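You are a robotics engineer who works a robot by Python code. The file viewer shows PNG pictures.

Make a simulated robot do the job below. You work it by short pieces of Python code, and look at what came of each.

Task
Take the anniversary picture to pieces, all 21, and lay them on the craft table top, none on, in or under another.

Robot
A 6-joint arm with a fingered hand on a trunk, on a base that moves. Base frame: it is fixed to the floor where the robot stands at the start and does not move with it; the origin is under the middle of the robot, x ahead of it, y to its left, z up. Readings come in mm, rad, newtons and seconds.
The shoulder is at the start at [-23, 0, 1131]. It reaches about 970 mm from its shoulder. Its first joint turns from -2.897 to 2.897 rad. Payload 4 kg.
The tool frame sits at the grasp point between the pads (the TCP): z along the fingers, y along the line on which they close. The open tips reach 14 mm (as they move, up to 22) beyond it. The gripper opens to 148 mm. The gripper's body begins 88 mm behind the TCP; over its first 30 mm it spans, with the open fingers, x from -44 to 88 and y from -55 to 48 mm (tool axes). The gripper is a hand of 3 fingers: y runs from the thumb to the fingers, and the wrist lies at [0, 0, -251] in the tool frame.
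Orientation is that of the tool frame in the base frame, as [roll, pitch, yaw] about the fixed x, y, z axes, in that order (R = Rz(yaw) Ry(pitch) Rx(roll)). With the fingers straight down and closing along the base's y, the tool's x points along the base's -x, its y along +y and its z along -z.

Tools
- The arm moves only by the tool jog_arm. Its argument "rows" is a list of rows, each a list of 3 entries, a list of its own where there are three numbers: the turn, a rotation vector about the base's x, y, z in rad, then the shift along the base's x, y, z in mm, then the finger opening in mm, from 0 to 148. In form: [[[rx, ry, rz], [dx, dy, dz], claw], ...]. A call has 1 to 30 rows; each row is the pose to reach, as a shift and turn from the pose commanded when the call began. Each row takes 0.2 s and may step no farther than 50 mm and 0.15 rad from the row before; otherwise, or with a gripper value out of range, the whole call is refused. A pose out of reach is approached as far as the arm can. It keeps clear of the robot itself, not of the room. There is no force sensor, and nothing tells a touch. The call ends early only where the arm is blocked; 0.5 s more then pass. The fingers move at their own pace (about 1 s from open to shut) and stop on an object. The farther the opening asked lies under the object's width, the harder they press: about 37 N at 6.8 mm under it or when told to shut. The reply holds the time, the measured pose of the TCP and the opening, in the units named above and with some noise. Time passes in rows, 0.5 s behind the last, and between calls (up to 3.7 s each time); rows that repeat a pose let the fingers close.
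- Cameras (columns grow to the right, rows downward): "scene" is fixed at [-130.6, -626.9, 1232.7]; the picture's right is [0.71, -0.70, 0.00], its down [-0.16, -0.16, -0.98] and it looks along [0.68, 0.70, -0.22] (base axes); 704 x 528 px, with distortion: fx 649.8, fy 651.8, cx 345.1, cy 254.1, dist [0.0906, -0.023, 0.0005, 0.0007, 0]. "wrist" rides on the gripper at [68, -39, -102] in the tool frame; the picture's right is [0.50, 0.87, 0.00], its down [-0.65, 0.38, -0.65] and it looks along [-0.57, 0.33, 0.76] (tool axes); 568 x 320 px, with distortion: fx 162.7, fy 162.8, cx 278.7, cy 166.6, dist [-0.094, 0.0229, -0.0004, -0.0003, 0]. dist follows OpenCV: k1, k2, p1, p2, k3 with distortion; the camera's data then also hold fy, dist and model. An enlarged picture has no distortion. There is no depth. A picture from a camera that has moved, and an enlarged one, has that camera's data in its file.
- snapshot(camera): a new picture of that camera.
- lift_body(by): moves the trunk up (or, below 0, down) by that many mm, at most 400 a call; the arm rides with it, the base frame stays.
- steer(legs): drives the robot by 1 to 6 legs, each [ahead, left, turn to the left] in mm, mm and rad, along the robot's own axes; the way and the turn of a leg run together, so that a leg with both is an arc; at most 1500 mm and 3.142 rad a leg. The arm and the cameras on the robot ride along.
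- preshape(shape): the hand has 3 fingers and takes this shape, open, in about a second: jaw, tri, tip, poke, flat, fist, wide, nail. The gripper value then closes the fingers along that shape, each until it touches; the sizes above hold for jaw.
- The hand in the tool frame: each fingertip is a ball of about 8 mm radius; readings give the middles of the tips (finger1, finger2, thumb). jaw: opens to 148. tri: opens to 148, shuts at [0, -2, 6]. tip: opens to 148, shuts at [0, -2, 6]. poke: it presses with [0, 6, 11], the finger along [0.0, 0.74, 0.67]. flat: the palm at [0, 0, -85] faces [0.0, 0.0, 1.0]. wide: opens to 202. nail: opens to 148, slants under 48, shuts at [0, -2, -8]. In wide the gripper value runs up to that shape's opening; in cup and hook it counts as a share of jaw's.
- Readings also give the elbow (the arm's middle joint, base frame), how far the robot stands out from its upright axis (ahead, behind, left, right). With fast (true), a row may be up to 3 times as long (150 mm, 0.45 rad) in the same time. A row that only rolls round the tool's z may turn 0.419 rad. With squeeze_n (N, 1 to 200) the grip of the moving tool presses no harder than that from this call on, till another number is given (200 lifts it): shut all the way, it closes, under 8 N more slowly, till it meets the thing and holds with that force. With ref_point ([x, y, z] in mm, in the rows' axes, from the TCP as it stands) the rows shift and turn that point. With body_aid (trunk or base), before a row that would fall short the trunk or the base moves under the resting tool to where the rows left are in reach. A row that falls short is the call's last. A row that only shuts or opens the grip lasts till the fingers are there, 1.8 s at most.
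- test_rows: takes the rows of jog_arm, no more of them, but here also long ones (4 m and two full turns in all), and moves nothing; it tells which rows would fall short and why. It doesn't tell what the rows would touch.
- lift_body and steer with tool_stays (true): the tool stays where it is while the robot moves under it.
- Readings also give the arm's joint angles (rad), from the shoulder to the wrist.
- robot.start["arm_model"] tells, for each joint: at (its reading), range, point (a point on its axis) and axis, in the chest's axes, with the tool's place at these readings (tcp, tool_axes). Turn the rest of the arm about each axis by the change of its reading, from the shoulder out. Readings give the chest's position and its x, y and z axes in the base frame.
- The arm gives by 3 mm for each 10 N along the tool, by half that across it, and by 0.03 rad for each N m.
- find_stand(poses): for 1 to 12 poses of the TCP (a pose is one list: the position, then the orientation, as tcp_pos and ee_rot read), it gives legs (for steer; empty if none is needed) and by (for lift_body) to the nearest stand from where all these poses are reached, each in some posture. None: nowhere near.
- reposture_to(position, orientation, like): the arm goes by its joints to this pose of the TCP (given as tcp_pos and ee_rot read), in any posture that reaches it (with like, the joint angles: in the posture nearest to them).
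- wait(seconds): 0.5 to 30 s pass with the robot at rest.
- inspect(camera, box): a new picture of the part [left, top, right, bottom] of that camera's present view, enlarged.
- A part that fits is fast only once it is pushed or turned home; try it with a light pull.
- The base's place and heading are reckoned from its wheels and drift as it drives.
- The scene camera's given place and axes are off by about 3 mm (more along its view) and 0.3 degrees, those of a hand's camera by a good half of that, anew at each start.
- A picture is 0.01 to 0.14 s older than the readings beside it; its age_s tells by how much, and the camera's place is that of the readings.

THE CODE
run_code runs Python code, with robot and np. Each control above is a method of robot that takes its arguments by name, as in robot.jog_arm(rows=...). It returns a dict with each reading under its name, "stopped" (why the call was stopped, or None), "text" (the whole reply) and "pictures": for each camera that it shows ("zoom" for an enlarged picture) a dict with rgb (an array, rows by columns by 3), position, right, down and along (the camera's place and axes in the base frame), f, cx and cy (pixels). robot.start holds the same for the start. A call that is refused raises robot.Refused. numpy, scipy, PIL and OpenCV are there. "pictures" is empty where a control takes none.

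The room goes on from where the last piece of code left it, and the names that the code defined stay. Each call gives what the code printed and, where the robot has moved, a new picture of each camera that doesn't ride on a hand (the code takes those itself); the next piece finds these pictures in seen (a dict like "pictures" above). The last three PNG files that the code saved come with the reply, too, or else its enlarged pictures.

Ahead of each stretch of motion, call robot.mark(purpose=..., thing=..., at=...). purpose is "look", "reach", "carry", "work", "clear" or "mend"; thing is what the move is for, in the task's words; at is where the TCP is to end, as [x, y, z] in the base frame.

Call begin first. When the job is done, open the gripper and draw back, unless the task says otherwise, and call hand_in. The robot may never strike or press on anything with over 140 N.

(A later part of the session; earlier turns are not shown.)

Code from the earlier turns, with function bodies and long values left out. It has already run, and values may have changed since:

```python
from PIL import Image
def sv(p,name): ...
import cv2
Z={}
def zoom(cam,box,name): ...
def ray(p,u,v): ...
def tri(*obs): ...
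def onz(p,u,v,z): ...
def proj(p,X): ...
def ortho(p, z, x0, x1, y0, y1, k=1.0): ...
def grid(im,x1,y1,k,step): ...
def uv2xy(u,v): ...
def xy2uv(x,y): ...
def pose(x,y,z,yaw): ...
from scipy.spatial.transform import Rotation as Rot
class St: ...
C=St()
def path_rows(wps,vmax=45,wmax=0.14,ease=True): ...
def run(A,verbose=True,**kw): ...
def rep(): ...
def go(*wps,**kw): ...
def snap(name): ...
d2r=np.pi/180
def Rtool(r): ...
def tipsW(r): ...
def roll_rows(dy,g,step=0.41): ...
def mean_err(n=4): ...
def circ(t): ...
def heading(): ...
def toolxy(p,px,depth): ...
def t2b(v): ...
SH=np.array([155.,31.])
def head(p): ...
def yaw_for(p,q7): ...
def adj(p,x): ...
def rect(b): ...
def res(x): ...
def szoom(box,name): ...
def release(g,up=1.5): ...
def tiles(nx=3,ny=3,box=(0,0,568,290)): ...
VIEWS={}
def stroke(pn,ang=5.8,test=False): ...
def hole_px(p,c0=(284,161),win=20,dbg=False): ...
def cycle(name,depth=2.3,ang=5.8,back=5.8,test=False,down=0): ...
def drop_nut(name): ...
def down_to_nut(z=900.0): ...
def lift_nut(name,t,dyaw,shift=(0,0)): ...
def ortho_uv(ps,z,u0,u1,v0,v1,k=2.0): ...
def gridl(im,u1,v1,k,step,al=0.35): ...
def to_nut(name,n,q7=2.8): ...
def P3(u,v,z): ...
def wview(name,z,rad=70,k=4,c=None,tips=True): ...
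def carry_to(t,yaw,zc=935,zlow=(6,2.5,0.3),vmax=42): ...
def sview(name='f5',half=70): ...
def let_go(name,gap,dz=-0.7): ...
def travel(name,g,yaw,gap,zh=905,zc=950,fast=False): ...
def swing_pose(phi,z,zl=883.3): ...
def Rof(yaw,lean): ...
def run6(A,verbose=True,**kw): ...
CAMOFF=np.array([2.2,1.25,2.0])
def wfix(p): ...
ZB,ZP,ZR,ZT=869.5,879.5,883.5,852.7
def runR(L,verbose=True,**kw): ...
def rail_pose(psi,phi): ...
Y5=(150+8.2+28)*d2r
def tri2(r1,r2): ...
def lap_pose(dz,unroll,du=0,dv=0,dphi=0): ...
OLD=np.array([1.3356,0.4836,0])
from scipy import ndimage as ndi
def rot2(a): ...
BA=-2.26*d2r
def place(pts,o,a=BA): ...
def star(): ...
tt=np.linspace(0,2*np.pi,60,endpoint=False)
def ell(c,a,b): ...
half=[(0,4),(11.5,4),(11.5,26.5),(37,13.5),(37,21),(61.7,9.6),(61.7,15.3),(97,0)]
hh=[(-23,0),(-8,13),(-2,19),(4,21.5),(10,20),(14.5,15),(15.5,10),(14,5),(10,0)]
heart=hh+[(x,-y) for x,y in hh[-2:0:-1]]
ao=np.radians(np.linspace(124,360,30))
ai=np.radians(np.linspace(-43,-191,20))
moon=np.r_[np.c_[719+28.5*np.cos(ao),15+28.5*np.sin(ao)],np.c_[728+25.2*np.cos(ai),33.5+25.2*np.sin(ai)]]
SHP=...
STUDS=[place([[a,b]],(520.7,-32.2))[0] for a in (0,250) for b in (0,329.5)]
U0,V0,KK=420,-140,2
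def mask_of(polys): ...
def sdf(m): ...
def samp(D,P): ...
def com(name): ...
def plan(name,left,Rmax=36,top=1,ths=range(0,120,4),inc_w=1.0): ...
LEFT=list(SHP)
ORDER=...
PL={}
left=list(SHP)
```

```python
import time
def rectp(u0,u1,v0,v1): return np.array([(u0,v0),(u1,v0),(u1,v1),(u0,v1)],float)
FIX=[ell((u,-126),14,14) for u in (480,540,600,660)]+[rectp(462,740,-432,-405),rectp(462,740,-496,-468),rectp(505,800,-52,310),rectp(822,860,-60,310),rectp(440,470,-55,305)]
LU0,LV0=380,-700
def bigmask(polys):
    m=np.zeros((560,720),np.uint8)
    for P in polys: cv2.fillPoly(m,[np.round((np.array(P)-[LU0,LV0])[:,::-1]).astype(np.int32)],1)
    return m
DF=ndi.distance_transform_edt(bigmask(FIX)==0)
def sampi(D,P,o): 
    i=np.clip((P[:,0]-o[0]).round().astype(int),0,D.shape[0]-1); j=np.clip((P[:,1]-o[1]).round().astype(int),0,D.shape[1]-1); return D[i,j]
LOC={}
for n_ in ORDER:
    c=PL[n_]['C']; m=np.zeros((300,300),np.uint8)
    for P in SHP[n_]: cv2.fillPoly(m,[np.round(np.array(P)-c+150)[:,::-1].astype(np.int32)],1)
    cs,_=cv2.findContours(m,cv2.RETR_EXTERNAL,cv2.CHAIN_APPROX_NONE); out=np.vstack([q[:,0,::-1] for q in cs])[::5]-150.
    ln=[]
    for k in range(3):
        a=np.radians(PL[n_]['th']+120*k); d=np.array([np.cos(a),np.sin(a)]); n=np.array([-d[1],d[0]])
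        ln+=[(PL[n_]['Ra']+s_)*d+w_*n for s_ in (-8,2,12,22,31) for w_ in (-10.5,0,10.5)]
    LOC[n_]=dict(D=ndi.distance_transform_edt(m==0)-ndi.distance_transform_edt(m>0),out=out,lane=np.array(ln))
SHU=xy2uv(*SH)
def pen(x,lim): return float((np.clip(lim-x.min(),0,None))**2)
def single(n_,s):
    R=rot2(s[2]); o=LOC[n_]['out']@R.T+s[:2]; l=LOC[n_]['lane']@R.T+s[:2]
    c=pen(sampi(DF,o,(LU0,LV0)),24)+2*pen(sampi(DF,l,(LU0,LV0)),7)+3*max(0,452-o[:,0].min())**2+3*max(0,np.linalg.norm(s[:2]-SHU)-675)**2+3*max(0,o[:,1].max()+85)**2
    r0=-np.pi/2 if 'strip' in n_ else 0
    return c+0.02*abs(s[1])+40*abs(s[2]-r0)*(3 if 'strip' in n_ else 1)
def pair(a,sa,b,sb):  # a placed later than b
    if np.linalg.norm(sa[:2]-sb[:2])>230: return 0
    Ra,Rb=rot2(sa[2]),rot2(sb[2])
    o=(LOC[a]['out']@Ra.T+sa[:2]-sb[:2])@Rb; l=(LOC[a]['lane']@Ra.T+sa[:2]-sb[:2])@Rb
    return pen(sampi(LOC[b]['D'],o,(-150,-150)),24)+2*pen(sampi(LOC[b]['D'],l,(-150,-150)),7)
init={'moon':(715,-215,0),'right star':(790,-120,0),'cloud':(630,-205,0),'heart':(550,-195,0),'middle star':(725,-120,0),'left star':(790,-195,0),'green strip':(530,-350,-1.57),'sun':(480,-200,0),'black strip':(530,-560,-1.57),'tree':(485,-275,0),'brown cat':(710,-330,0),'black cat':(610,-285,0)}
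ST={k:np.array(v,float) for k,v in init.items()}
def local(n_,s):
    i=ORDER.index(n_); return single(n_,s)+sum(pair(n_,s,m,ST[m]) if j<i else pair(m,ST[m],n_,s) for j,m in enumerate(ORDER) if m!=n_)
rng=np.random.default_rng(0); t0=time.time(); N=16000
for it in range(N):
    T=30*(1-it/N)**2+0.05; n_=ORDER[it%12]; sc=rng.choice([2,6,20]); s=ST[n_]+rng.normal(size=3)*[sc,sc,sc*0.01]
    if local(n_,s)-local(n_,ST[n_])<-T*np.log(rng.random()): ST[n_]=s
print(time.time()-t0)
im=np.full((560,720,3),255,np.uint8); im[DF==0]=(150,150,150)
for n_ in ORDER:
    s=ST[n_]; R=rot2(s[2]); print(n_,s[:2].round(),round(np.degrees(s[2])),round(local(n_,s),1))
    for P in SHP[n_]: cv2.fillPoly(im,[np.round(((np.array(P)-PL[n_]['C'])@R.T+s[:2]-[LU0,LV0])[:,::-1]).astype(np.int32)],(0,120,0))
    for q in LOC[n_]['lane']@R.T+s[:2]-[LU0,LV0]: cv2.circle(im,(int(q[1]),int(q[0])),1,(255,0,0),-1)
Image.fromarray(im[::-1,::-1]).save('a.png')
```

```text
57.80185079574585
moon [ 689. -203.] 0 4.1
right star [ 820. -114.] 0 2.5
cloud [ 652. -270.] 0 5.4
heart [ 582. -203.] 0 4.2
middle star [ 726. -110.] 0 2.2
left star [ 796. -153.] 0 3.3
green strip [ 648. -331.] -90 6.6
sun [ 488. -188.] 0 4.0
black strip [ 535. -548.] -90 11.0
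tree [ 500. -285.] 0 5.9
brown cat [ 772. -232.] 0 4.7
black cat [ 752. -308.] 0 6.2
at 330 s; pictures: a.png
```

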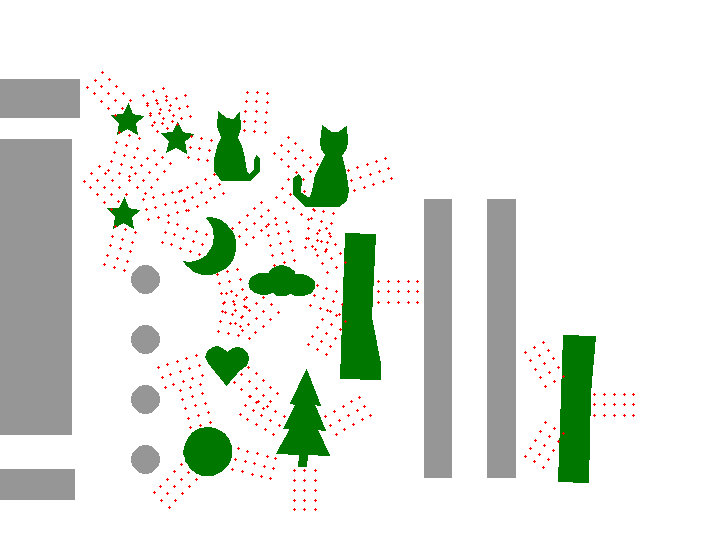

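```python
robot.mark(purpose='clear',thing='near rail',at=[C.p[0],C.p[1],890])
p=C.p.copy(); R0=C.R
runR([(p,R0,34)])
def yaw_of(th,k=0): return (th+158.2+120*k)*d2r
def hover(name,yaw,gap,zh=900,zc=925,R0=None):
    g=P3(*PL[name]['C'],zh)
    robot.mark(purpose='reach',thing=name,at=[float(g[0]),float(g[1]),869.5])
    p=C.p.copy(); y=C.yaw; d=np.r_[g[:2]-p[:2],0]; L=np.linalg.norm(d); d/=L; a=min(30,L/3)
    w=[(p[0],p[1],p[2]+30,y,C.g),(p[0]+d[0]*a,p[1]+d[1]*a,zc,y+0.08*(yaw-y),C.g),(g[0]-d[0]*a*.7,g[1]-d[1]*a*.7,zc,y+0.95*(yaw-y),gap),(g[0],g[1],zh,yaw,gap)]
    A=path_rows(w,vmax=46,wmax=0.135)
    if R0 is None: run(A)
    else:
        E=R0*Rof(y,0).inv(); n=len(A)
        runR([(a[:3],Rot.from_rotvec(E.as_rotvec()*max(0,1-i/4))*Rof(a[3],0),a[4]) for i,a in enumerate(A)]); C.yaw=yaw; C.lean=0
C.yaw=Y5-11.4*d2r
hover('moon',yaw_of(72),44,R0=R0)
def outline(name):
    m=mask_of(SHP[name]); D=ndi.gaussian_filter(sdf(m)-sdf(1-m),1.5)
    cs,_=cv2.findContours(m,cv2.RETR_EXTERNAL,cv2.CHAIN_APPROX_NONE); P=np.vstack([q[:,0,::-1] for q in cs])[::2]/KK+[U0,V0]
    gu,gv=np.gradient(D); N=np.c_[samp(gu,P),samp(gv,P)]; N/=np.linalg.norm(N,axis=1)[:,None]+1e-9
    return P,N
def register(name,rad=65,k=5,rng_=6,save='a.png',apply=True):
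    T=tiles(3,3,box=(130,20,430,260)); VIEWS[name]=T
    # use the commanded position rather than the noisy reading, half and half
    dp=0.5*(C.p-np.array(C.last['tcp_pos']))
    for p in T: p['position']=p['position']+dp*[1,1,0.6]
    cu,cv=PL[name]['C']; u1,v1=round(cu+rad),round(cv+rad)
    im=ortho_uv(T,ZP,u1-2*rad,u1,v1-2*rad,v1,k); f=cv2.GaussianBlur(im.astype(np.float32),(0,0),1.3)
    blue=((im[...,2].astype(int)>im[...,0]+12)&(im[...,1].astype(int)>im[...,0]+6)&(im[...,2]>im[...,1])).astype(np.uint8); blue=cv2.dilate(blue,np.ones((9,9),np.uint8))
    P,N=outline(name); best=[]
    def px(Q): return [(u1-Q[:,0])*k,(v1-Q[:,1])*k]
    for du in np.arange(-rng_,rng_+.1,.5):
        for dv in np.arange(-rng_,rng_+.1,.5):
            Q=P+[du,dv]
            a=np.stack([ndi.map_coordinates(f[...,c],px(Q+0.7*N),order=1)-ndi.map_coordinates(f[...,c],px(Q-0.7*N),order=1) for c in range(3)],1)
            s_=np.minimum(np.linalg.norm(a,axis=1),28); s_[ndi.map_coordinates(blue,px(Q),order=0)>0]=8
            best.append((s_.mean(),du,dv))
    best.sort(reverse=True); sc,du,dv=best[0]; print('register',name,round(sc,1),du,dv)
    o=gridl(im,u1,v1,k,20,0.15)
    for q in np.array(px(P+[du,dv])).T[::2]: cv2.circle(o,(int(round(q[1])),int(round(q[0]))),1,(0,0,255),-1)
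    pl=PL[name]
    for j in range(3):
        a=np.radians(pl['th']+120*j); d=np.array([np.cos(a),np.sin(a)]); n=np.array([-d[1],d[0]]); c=pl['C']+[du,dv]+pl['Ra']*d
        q=px(c[None]); cv2.circle(o,(int(q[1][0]),int(q[0][0])),8*k,(255,0,0),1)
        Q=np.array([c+10.5*n,c+10.5*n+31*d,c-10.5*n+31*d,c-10.5*n]); cv2.polylines(o,[np.array(px(Q)).T[:,::-1].astype(np.int32)],False,(255,0,0),1)
    Image.fromarray(o).save(save); C.reg=np.array([du,dv]); return C.reg
register('moon'); szoom([150,265,470,400],'s5')
```

```text
t 331.2 cmd [453.   18.2 852.5] err [0.  0.6 0.2] rot [-0.002 -0.002 -0.   ] gap 34 37.5 tips [[22.3, 13.1, -8.6], [-24.4, 14.4, -8.8], [-0.5, -25.1, -8.2]] q [0.218, 0.384, 0.0, 2.496, 0.452, 0.162, -2.0]
t 333.6 cmd [707.2 101.6 900. ] err [ 0.8 -0.6 -1.3] rot [-0.001  0.003  0.005] gap 44.0 41.9 tips [[26.2, 15.0, -8.4], [-25.8, 15.0, -8.3], [-0.2, -29.9, -7.5]] q [0.016, 0.654, 0.0, 1.588, 0.003, 0.777, -2.327]
register moon 23.8 3.5 0.5
at 334 s; pictures: scene, a.png, s5.png
```

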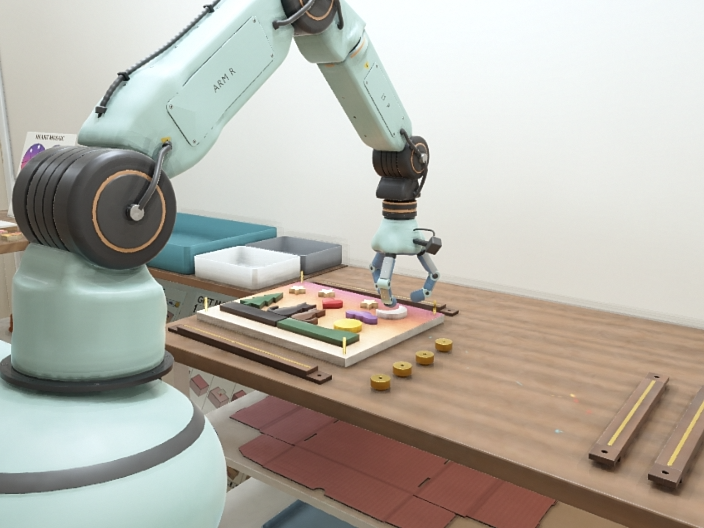

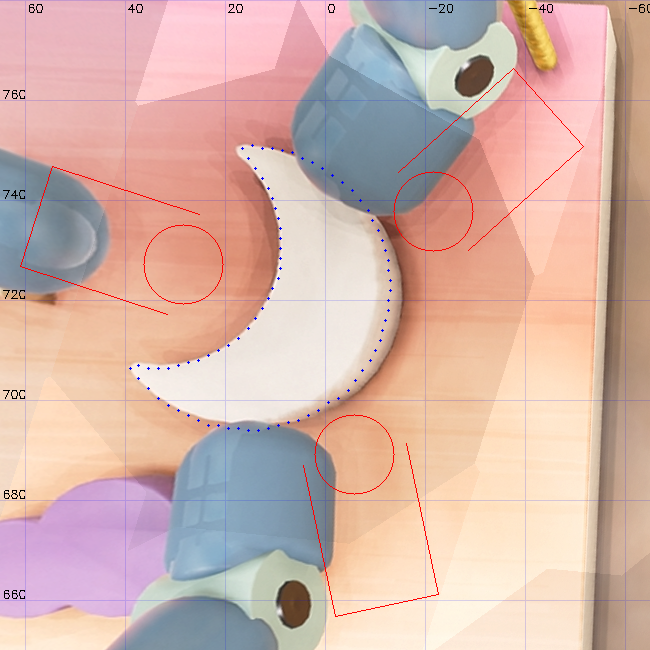

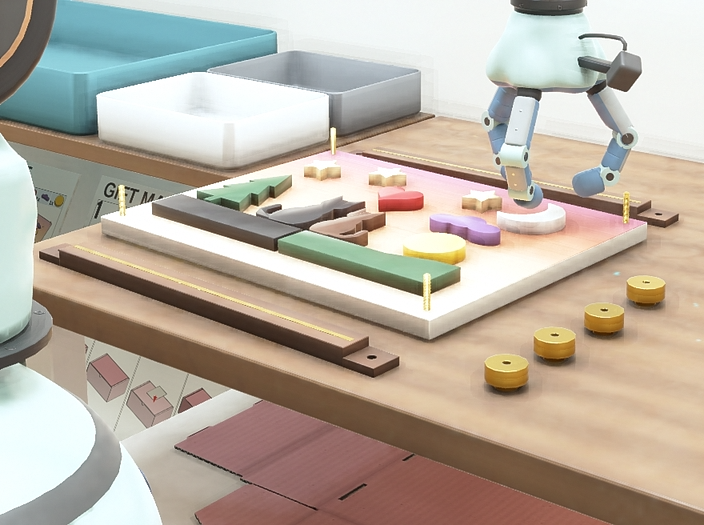

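```python
def grab(name,z=869.7,force=4,gap=None,lift=(1.5,4,8,14)):
    g=P3(*(PL[name]['C']+C.reg),z); y=C.yaw; gp=C.g if gap is None else gap
    robot.mark(purpose='reach',thing=name,at=g.tolist())
    p=C.p.copy()
    run([[*(0.25*p+0.75*g)[:2],p[2]-5,y,gp],[g[0],g[1],z+15,y,gp],[g[0],g[1],z+6,y,gp],[g[0],g[1],z+1.5,y,gp],[*g,y,gp]])
    zoom('wrist',[190,80,370,215],'wa')
    tz=[round(t[2],1) for t in tipsW(C.last)]; print('tips z',tz)
    assert max(tz)<880.5, 'a finger stands on something'
    run([[*g,y,0]]*3,squeeze_n=force)
    print('tips',[(xy2uv(*t[:2]).round(1),round(t[2],1)) for t in tipsW(C.last)])
    s=ST[name]; robot.mark(purpose='carry',thing=name,at=P3(s[0],s[1],853).tolist())
    run([[g[0],g[1],z+k,y,0] for k in lift])
    C.gz=z
    zoom('wrist',[190,80,370,215],'wb'); sview(half=55)
grab('moon')
```

```text
t 335.0 cmd [710.6 102.6 869.7] err [ 0.5 -0.6 -1.3] rot err [-0.001 -0.001  0.001] gap 44.0 41.9 tips [[26.2, 15.0, -8.4], [-25.8, 15.0, -8.3], [-0.2, -29.9, -7.5]] q7 -2.323
tips z [np.float64(876.8), np.float64(876.7), np.float64(875.9)]
t 336.6 cmd [710.6 102.6 869.7] err [ 0.3 -0.4 -1.5] rot err [-0.001 -0.001  0.001] gap 0.0 26.1 tips [[21.0, 12.0, -7.8], [-14.2, 8.7, -7.5], [-0.7, -21.9, -7.8]] q7 -2.323
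tips [(array([694.6,  -5.4]), np.float64(876.0)), (array([722.9,  15.7]), np.float64(875.7)), (array([733.4, -16. ]), np.float64(876.0))]
t 337.9 cmd [710.6 102.6 883.7] err [ 1.5 -0.6 -0.5] rot err [-0.001 -0.001  0.001] gap 0.0 21.8 tips [[18.0, 9.6, -10.4], [-11.1, 5.6, -8.4], [0.3, -19.1, -8.7]] q7 -2.323
at 338 s; pictures: scene, wa.png, wb.png, f5.png
```

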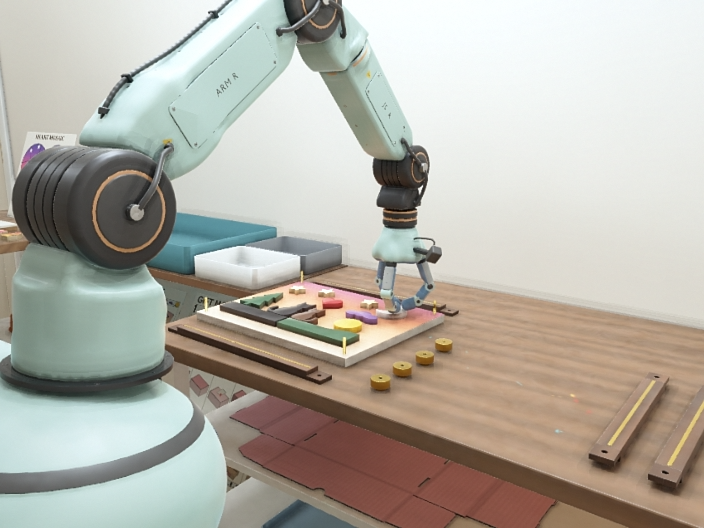

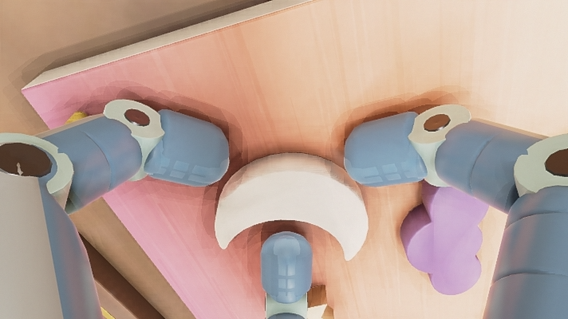

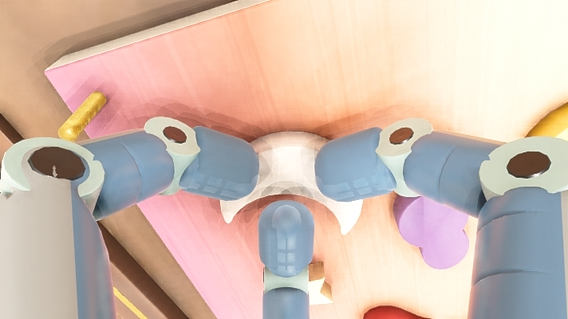

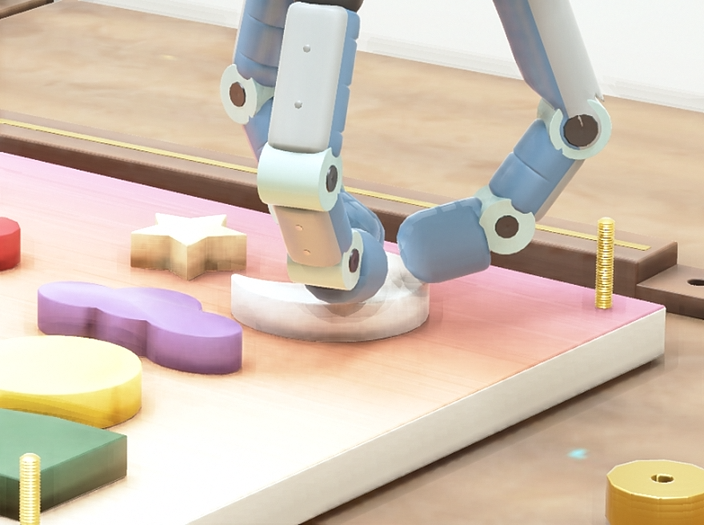

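```python
g=P3(*(PL['moon']['C']+C.reg),869.0); y=C.yaw
robot.mark(purpose='mend',thing='moon',at=g.tolist())
run([[*C.p,y,44]],verbose=False)
run([[g[0],g[1],z,y,44] for z in (877,871,869)])
sview('s4',55)
run([[*g,y,0]]*2,squeeze_n=18)
print('tips',[(xy2uv(*t[:2]).round(1),round(t[2],1)) for t in tipsW(C.last)])
zoom('wrist',[190,80,370,215],'wa')
robot.mark(purpose='work',thing='moon',at=(g+[0,0,6]).tolist())
run([[g[0],g[1],869+k,y,0] for k in (1.5,3,4.5,6)])
zoom('wrist',[190,80,370,215],'wb'); szoom([340,275,450,357],'f5')
```

```text
t 340.3 cmd [710.6 102.6 869. ] err [ 0.6 -1.  -1.8] rot err [-0.001 -0.001  0.001] gap 44.0 41.9 tips [[26.0, 14.7, -7.1], [-25.7, 15.4, -8.2], [-0.3, -30.7, -8.5]] q7 -2.325
t 341.6 cmd [710.6 102.6 869. ] err [ 1.4 -2.2 -0.1] rot err [-0.001 -0.001  0.001] gap 0.0 27.8 tips [[22.2, 12.1, -7.9], [-14.5, 8.2, -7.0], [0.1, -24.1, -7.9]] q7 -2.323
tips [(array([694.5,  -8.1]), np.float64(876.8)), (array([724.3,  13.6]), np.float64(875.9)), (array([735.1, -20.1]), np.float64(876.8))]
t 342.9 cmd [710.6 102.6 875. ] err [ 1.  -0.  -0.7] rot err [-0.001 -0.001  0.001] gap 0.0 26.0 tips [[21.2, 11.6, -8.8], [-14.1, 7.9, -9.1], [0.4, -21.5, -9.4]] q7 -2.321
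at 343 s; pictures: scene, wa.png, wb.png, f5.png
```

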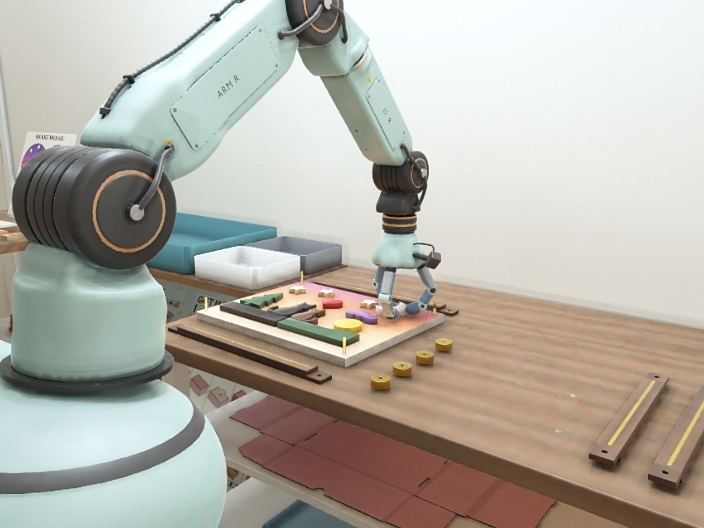

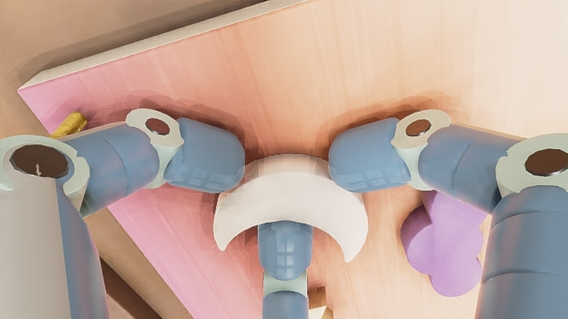

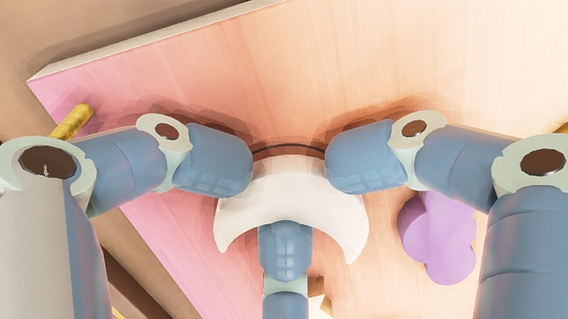

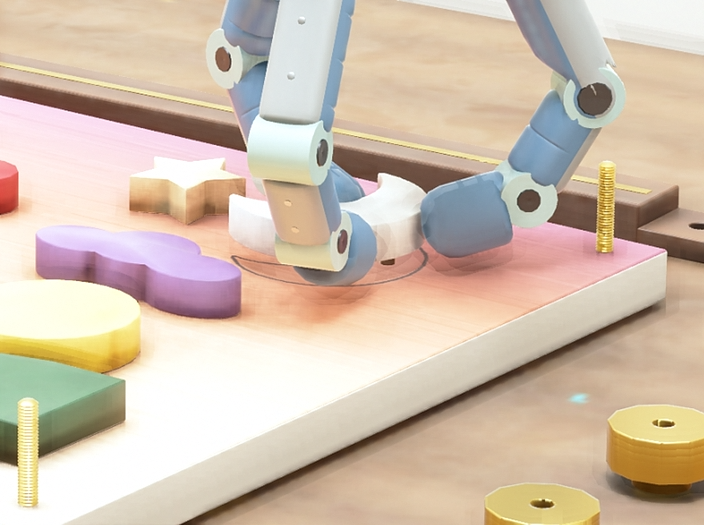

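```python
def carry_piece(name,z=851.8,zc=915):
    s=ST[name]; t=P3(s[0],s[1],z); yaw=C.yaw+s[2]
    robot.mark(purpose='carry',thing=name,at=t.tolist())
    p=C.p.copy(); y=C.yaw; d=np.r_[t[:2]-p[:2],0]; L=np.linalg.norm(d); d/=L
    pre=[[p[0],p[1],p[2]+4,y,0]] if p[2]<880 else []
    if pre: C0=C.p.copy(); C.p=np.array(pre[0][:3])
    A=path_rows([(p[0],p[1],903,y,0),(p[0]+d[0]*30,p[1]+d[1]*30,zc,y+0.08*(yaw-y),0),(t[0]-d[0]*20,t[1]-d[1]*20,zc-8,y+0.95*(yaw-y),0),(t[0],t[1],z+28,yaw,0),(t[0],t[1],z+6,yaw,0)],vmax=42)
    if pre: C.p=C0
    run(np.vstack(pre+[A]+[[t[0],t[1],z+k,yaw,0] for k in (2,0)]))
    print('tips z',[round(q[2],1) for q in tipsW(C.last)])
    zoom('wrist',[190,80,370,215],'wb'); sview(half=55)
carry_piece('moon')
```

```text
t 345.4 cmd [ 711.  -102.9  851.8] err [ 1.6 -0.8 -0.7] rot err [-0.003 -0.001  0.002] gap 0.0 25.7 tips [[20.5, 12.1, -8.4], [-14.1, 7.9, -9.1], [-0.6, -21.3, -9.4]] q7 -2.735
tips z [np.float64(859.6), np.float64(860.2), np.float64(860.4)]
at 345 s; pictures: scene, wb.png, f5.png
```

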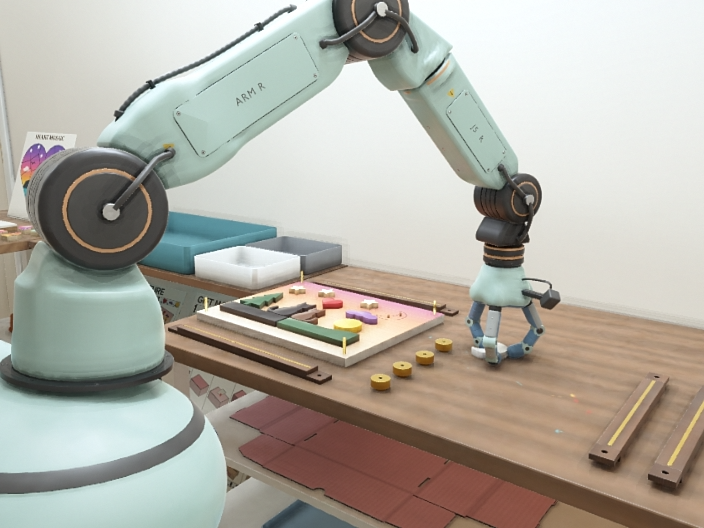

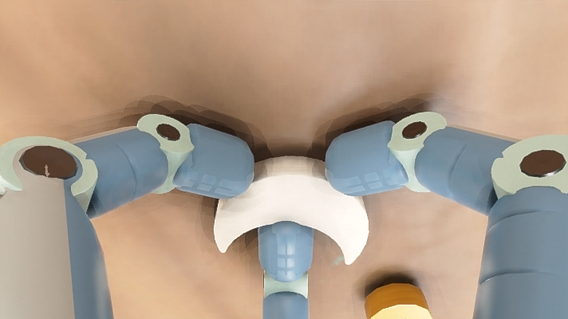

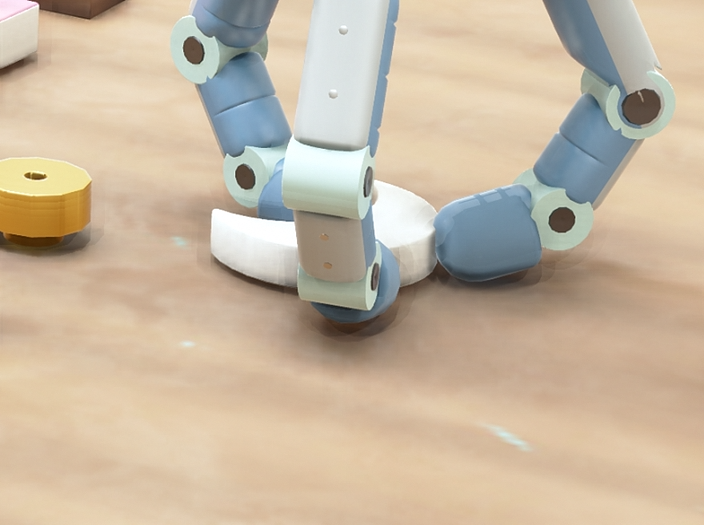

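```python
def open_piece(name,gap):
    robot.mark(purpose='clear',thing=name,at=[C.p[0],C.p[1],885])
    run([[*C.p,C.yaw,gap]],verbose=False)
open_piece('moon',42)
hover('right star',yaw_of(44),36)
register('right star',rad=55); szoom([260,265,540,385],'s5')
```

```text
t 348.6 cmd [718.2 173.1 900. ] err [-0.9 -1.4  1.4] rot err [-0.001  0.     0.   ] gap 36.0 34.9 tips [[21.8, 13.4, -7.7], [-21.9, 12.5, -8.7], [0.0, -26.0, -7.8]] q7 -1.7
register right star 22.5 2.0 0.0
at 349 s; pictures: scene, a.png, s5.png
```

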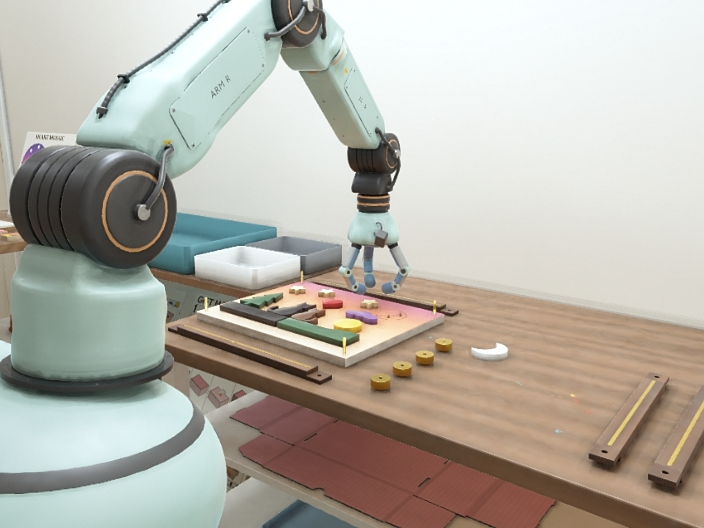

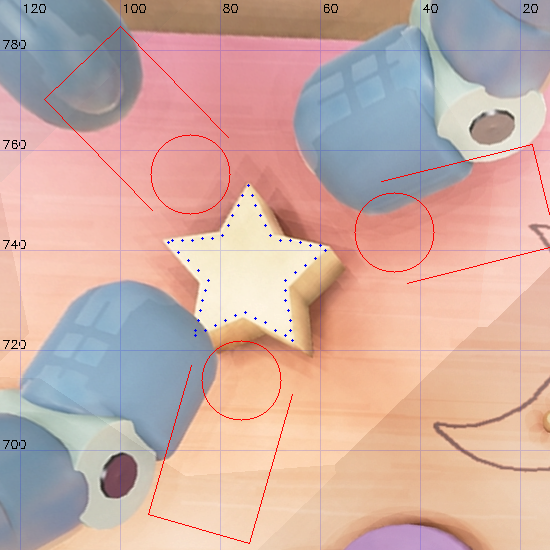

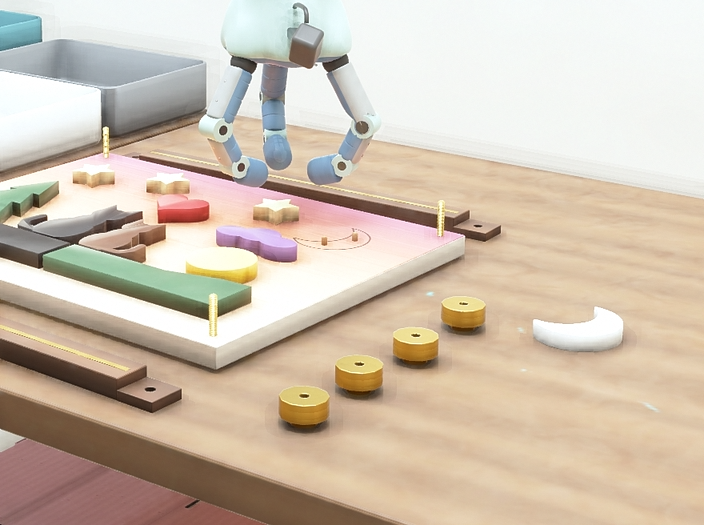

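```python
def grab(name,z=869.2,force=18,gap=None,lift=(1.5,3,5,8,12)):
    g=P3(*(PL[name]['C']+C.reg),z); y=C.yaw; gp=C.g if gap is None else gap
    robot.mark(purpose='reach',thing=name,at=g.tolist())
    p=C.p.copy()
    run([[*(0.25*p+0.75*g)[:2],p[2]-5,y,gp],[g[0],g[1],z+15,y,gp],[g[0],g[1],z+6,y,gp],[g[0],g[1],z+1.5,y,gp],[*g,y,gp]])
    zoom('wrist',[190,80,370,215],'wa')
    tz=[round(float(t[2]),1) for t in tipsW(C.last)]; print('tips z',tz)
    assert max(tz)<880.0, 'a finger stands on something'
    run([[*g,y,0]]*2,squeeze_n=force)
    print('tips',[(xy2uv(*t[:2]).round(1),round(float(t[2]),1)) for t in tipsW(C.last)])
    robot.mark(purpose='work',thing=name,at=(g+[0,0,lift[-1]]).tolist())
    run([[g[0],g[1],z+k,y,0] for k in lift])
    C.gz=z
    zoom('wrist',[190,80,370,215],'wb'); sview(half=55)
grab('right star')
```

```text
t 349.9 cmd [720.1 173.4 869.2] err [ 1.1 -0.9  0. ] rot err [-0.002  0.002  0.   ] gap 36.0 35.0 tips [[21.8, 13.4, -7.7], [-21.9, 12.5, -8.7], [0.0, -26.0, -7.8]] q7 -1.703
tips z [876.9, 878.0, 877.0]
t 351.6 cmd [720.1 173.4 869.2] err [ 0.9 -1.1 -0.1] rot err [-0.002  0.002  0.002] gap 0.0 21.6 tips [[18.3, 10.0, -7.7], [-15.1, 8.8, -8.6], [0.3, -17.1, -9.2]] q7 -1.705
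tips [(array([718. ,  72.9]), 876.8), (array([750.7,  79.9]), 877.7), (array([742.1,  51. ]), 878.3)]
t 353.0 cmd [720.1 173.4 881.2] err [ 0.4 -0.9 -1.2] rot err [-0.002  0.003  0.001] gap 0.0 21.6 tips [[17.1, 10.5, -8.1], [-14.4, 7.3, -8.5], [0.3, -17.1, -9.2]] q7 -1.703
at 353 s; pictures: scene, wa.png, wb.png, f5.png
```

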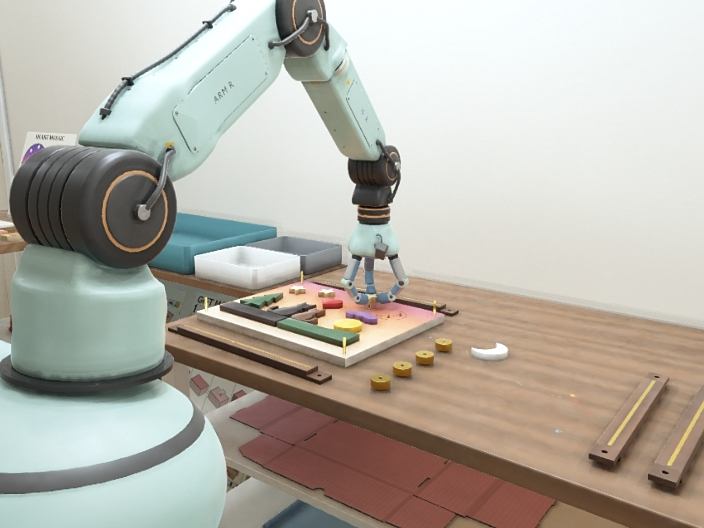

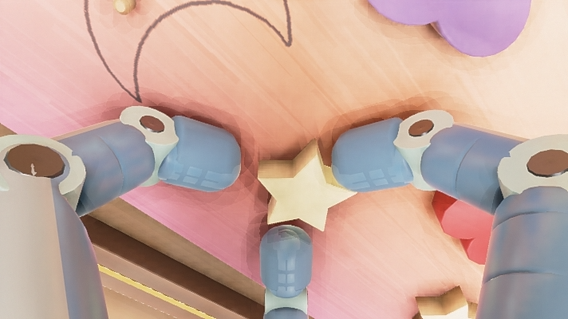

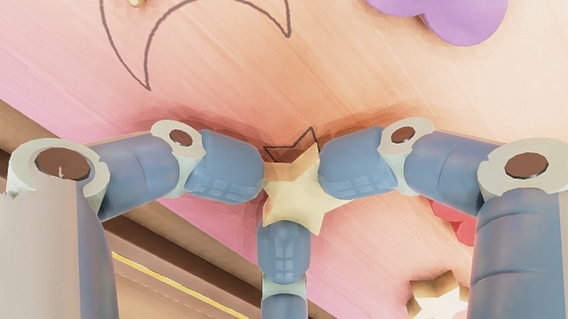

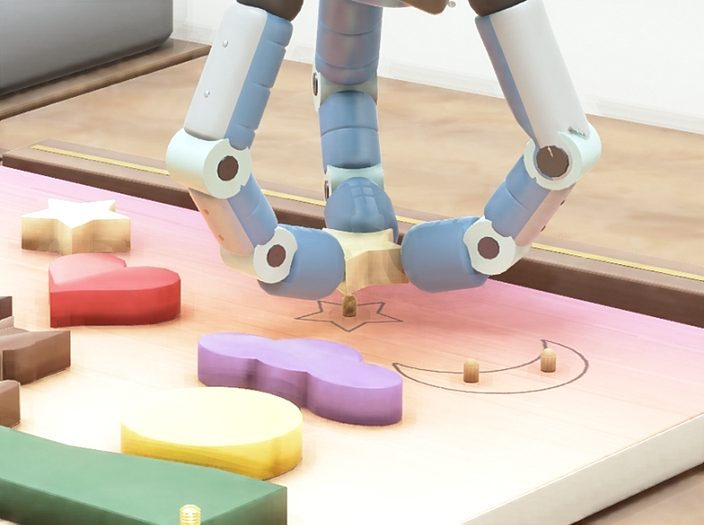

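```python
f5=Z['f5']; PEGS=[xy2uv(*onz(f5,*q,ZB)[:2]) for q in [(471,380),(548,369),(349,314)]]; print(PEGS)
carry_piece('right star',z=851.6)
sview('s4',45)
open_piece('right star',34)
hover('cloud',yaw_of(12),52)
register('cloud',rad=70,k=4.5)
```

```text
[array([704.49311807,  11.50145536]), array([ 7.25913201e+02, -8.63681069e-02]), array([733.86072976,  74.07354402])]
t 355.2 cmd [828.    4.  851.6] err [ 2.6 -1.7  0.2] rot err [-0.002  0.001 -0.004] gap 0.0 21.9 tips [[17.7, 10.1, -9.1], [-14.4, 7.3, -8.5], [-0.3, -17.9, -8.4]] q7 -2.016
tips z [np.float64(860.9), np.float64(860.3), np.float64(860.2)]
t 358.2 cmd [649.1 126.4 900. ] err [1.1 0.8 0.3] rot err [-0.003  0.005  0.003] gap 52.0 50.3 tips [[28.8, 17.0, -5.8], [-30.2, 17.3, -6.3], [-0.3, -33.5, -6.1]] q7 -1.206
register cloud 22.8 1.5 0.0
Traceback (most recent call last):
  File "code103", line 6, in <module>
    register('cloud',rad=70,k=4.5)
    ~~~~~~~~^^^^^^^^^^^^^^^^^^^^^^
  File "code97", line 44, in register
    q=px(c[None]); cv2.circle(o,(int(q[1][0]),int(q[0][0])),8*k,(255,0,0),1)
                   ~~~~~~~~~~^^^^^^^^^^^^^^^^^^^^^^^^^^^^^^^^^^^^^^^^^^^^^^^
cv2.error: OpenCV(4.12.0) :-1: error: (-5:Bad argument) in function 'circle'
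> Overload resolution failed:
>  - Argument 'radius' is required to be an integer
>  - Argument 'radius' is required to be an integer
at 358 s; pictures: scene, wb.png, f5.png, s4.png
```

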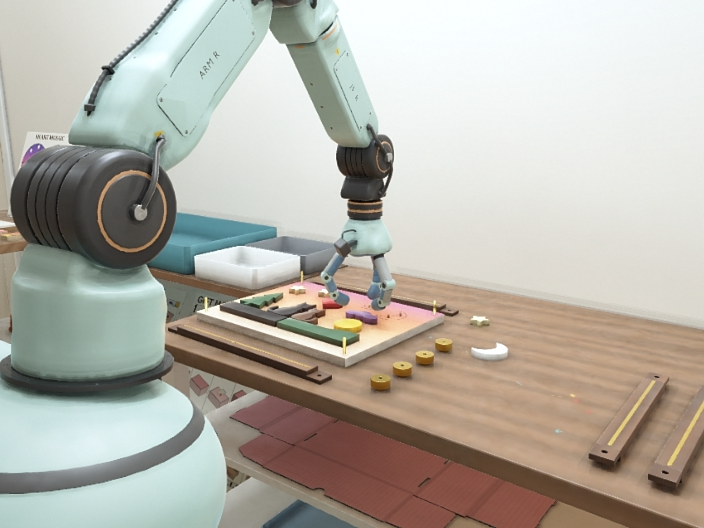

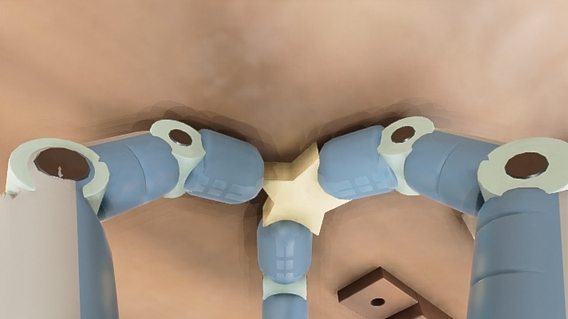

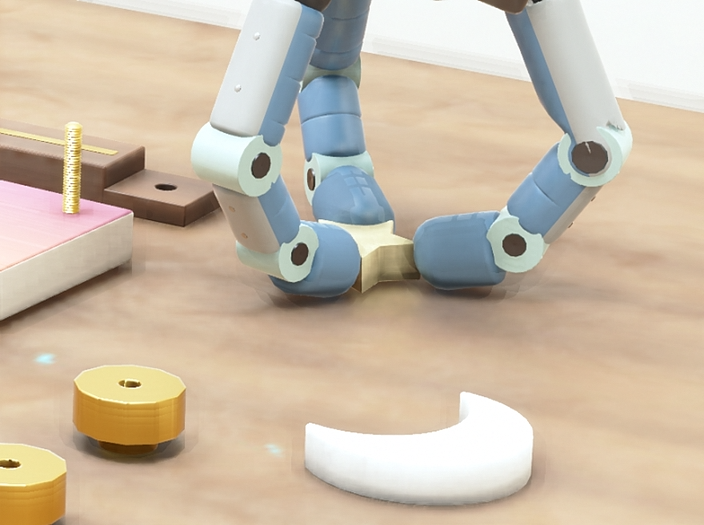

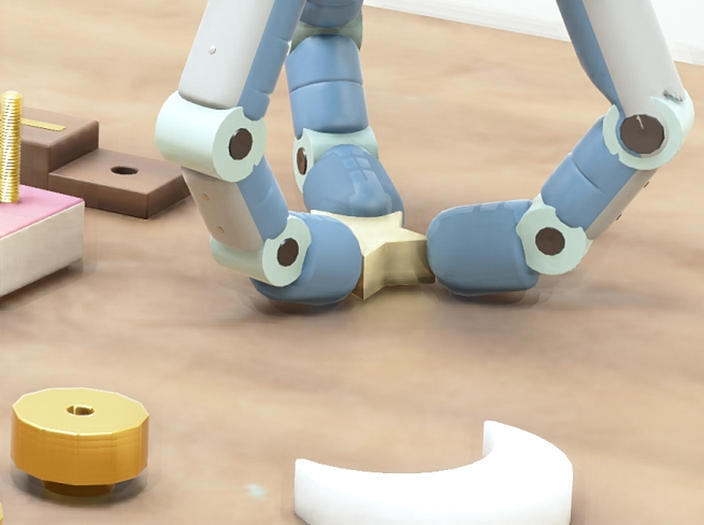

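```python
register('cloud',rad=70,k=5)
```

```text
register cloud 22.3 1.5 0.0
at 358 s; pictures: a.png
```

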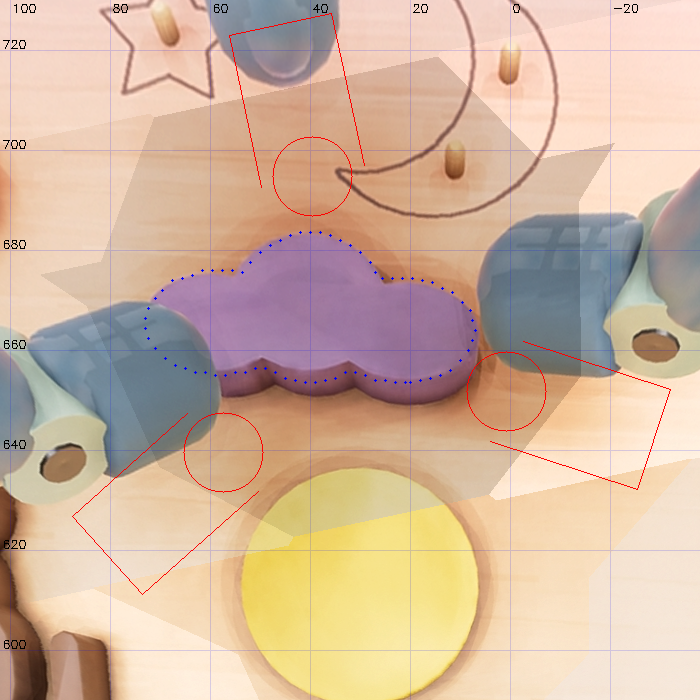

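```python
grab('cloud',z=869.4)
```

```text
t 359.4 cmd [650.6 126.6 869.4] err [ 1.4  1.7 -0.2] rot err [-0.005  0.005  0.005] gap 52.0 50.3 tips [[28.8, 17.0, -5.8], [-29.7, 16.4, -6.0], [-0.3, -33.5, -6.1]] q7 -1.211
tips z [874.9, 875.4, 875.1]
t 360.3 cmd [650.6 126.6 869.4] err [2.2 0.5 0.5] rot err [-0.003  0.003  0.003] gap 0.0 40.9 tips [[19.4, 11.6, -8.1], [-23.4, 13.8, -6.4], [0.0, -33.4, -7.4]] q7 -1.211
tips [(array([649.3,  49.7]), 878.0), (array([690.7,  38.7]), 876.4), (array([654. ,   0.9]), 877.2)]
t 361.8 cmd [650.6 126.6 881.4] err [ 1.3 -0.1 -0.5] rot err [-0.005  0.003  0.003] gap 0.0 32.8 tips [[17.2, 5.8, -9.1], [-21.5, 13.8, -8.7], [0.2, -28.3, -9.2]] q7 -1.215
at 362 s; pictures: scene, wa.png, wb.png, f5.png
```

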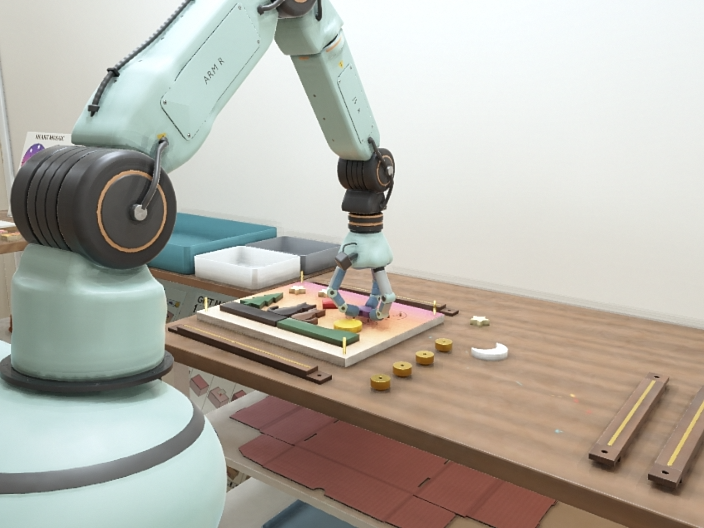

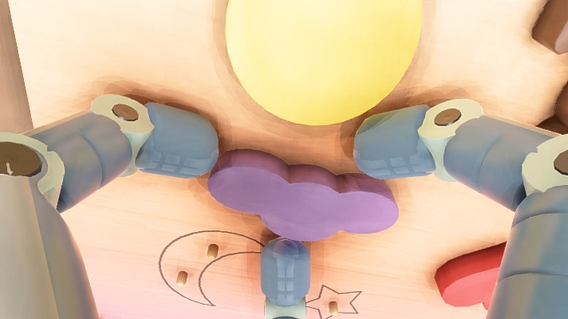

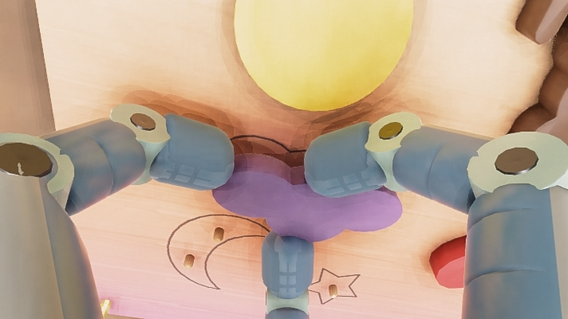

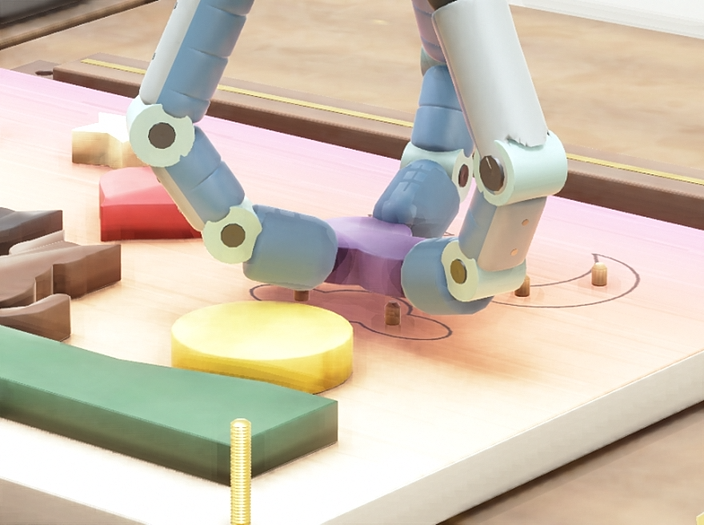

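```python
f5=Z['f5']; PEGS+=[xy2uv(*onz(f5,*q,ZB)[:2]) for q in [(393,322),(302,298)]]; print(PEGS[-2:])
carry_piece('cloud',z=851.6)
open_piece('cloud',48)
hover('heart',yaw_of(108,-1),50)
register('heart',rad=70,k=5)
```

```text
[array([662.944475  ,  25.75928997]), array([664.40066015,  57.77285684])]
t 364.5 cmd [ 684.1 -174.2  851.6] err [ 1.1 -0.8 -0.9] rot err [-0.005 -0.001  0.004] gap 0.0 0.2 tips [[4.9, 3.5, -8.2], [-5.7, 3.3, -7.3], [0.3, -6.9, -8.4]] q7 -1.85
tips z [np.float64(858.9), np.float64(858.0), np.float64(859.1)]
t 368.5 cmd [672.6 235.4 900. ] err [ 0.6  1.  -0.4] rot err [ 0.002 -0.001  0.004] gap 50.0 49.6 tips [[27.9, 16.6, -7.5], [-29.1, 16.1, -6.9], [0.2, -32.7, -6.9]] q7 -0.579
register heart 23.6 1.5 -1.0
at 368 s; pictures: scene, wb.png, f5.png, a.png
```

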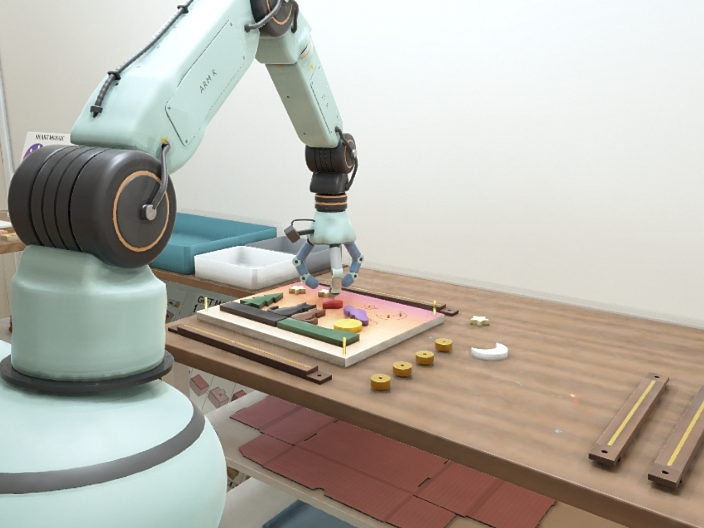

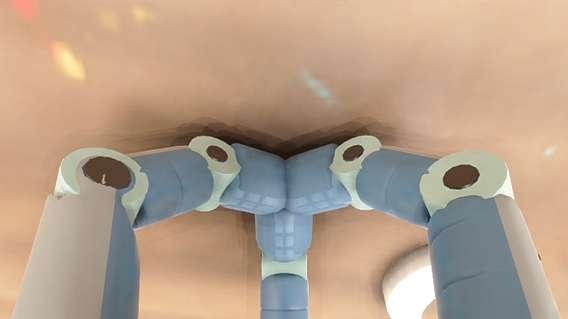

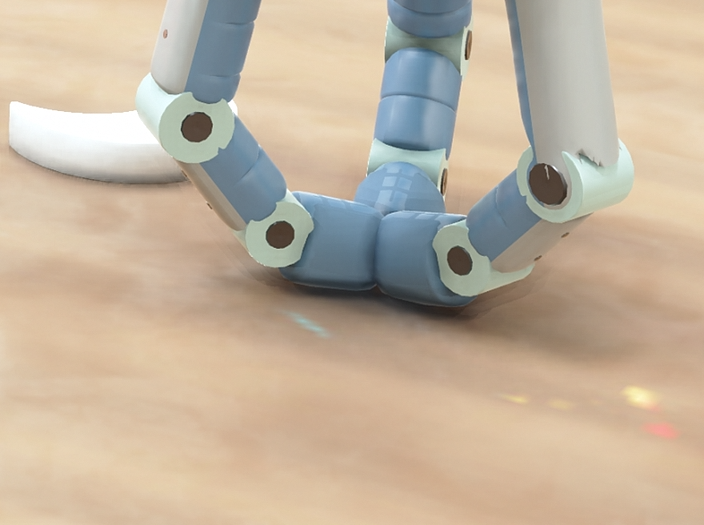

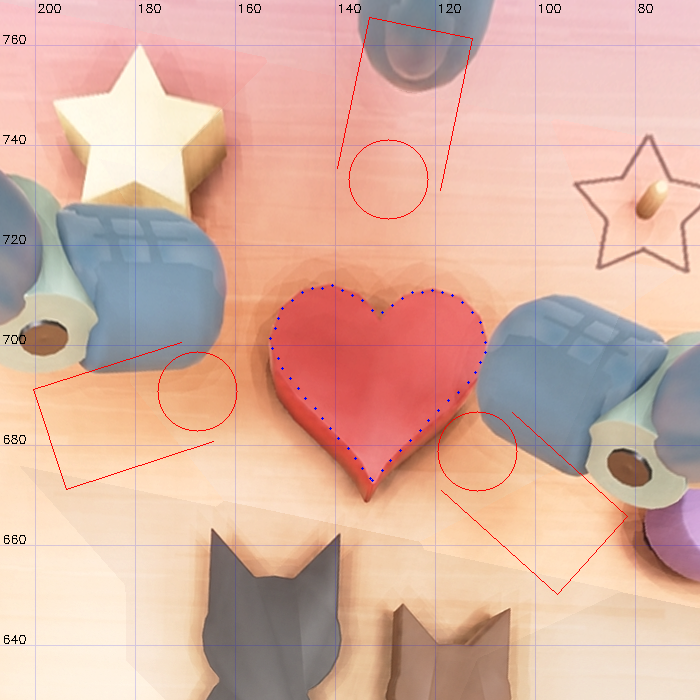

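```python
szoom([330,295,400,347],'a'); VIEWS['H']=tiles(4,4)
Image.fromarray(gridl(ortho_uv(VIEWS['H'],ZP,560,760,-50,200,4),760,200,4,20,0.2)).save('b.png')
```

```text
at 368 s; pictures: a.png, b.png
```

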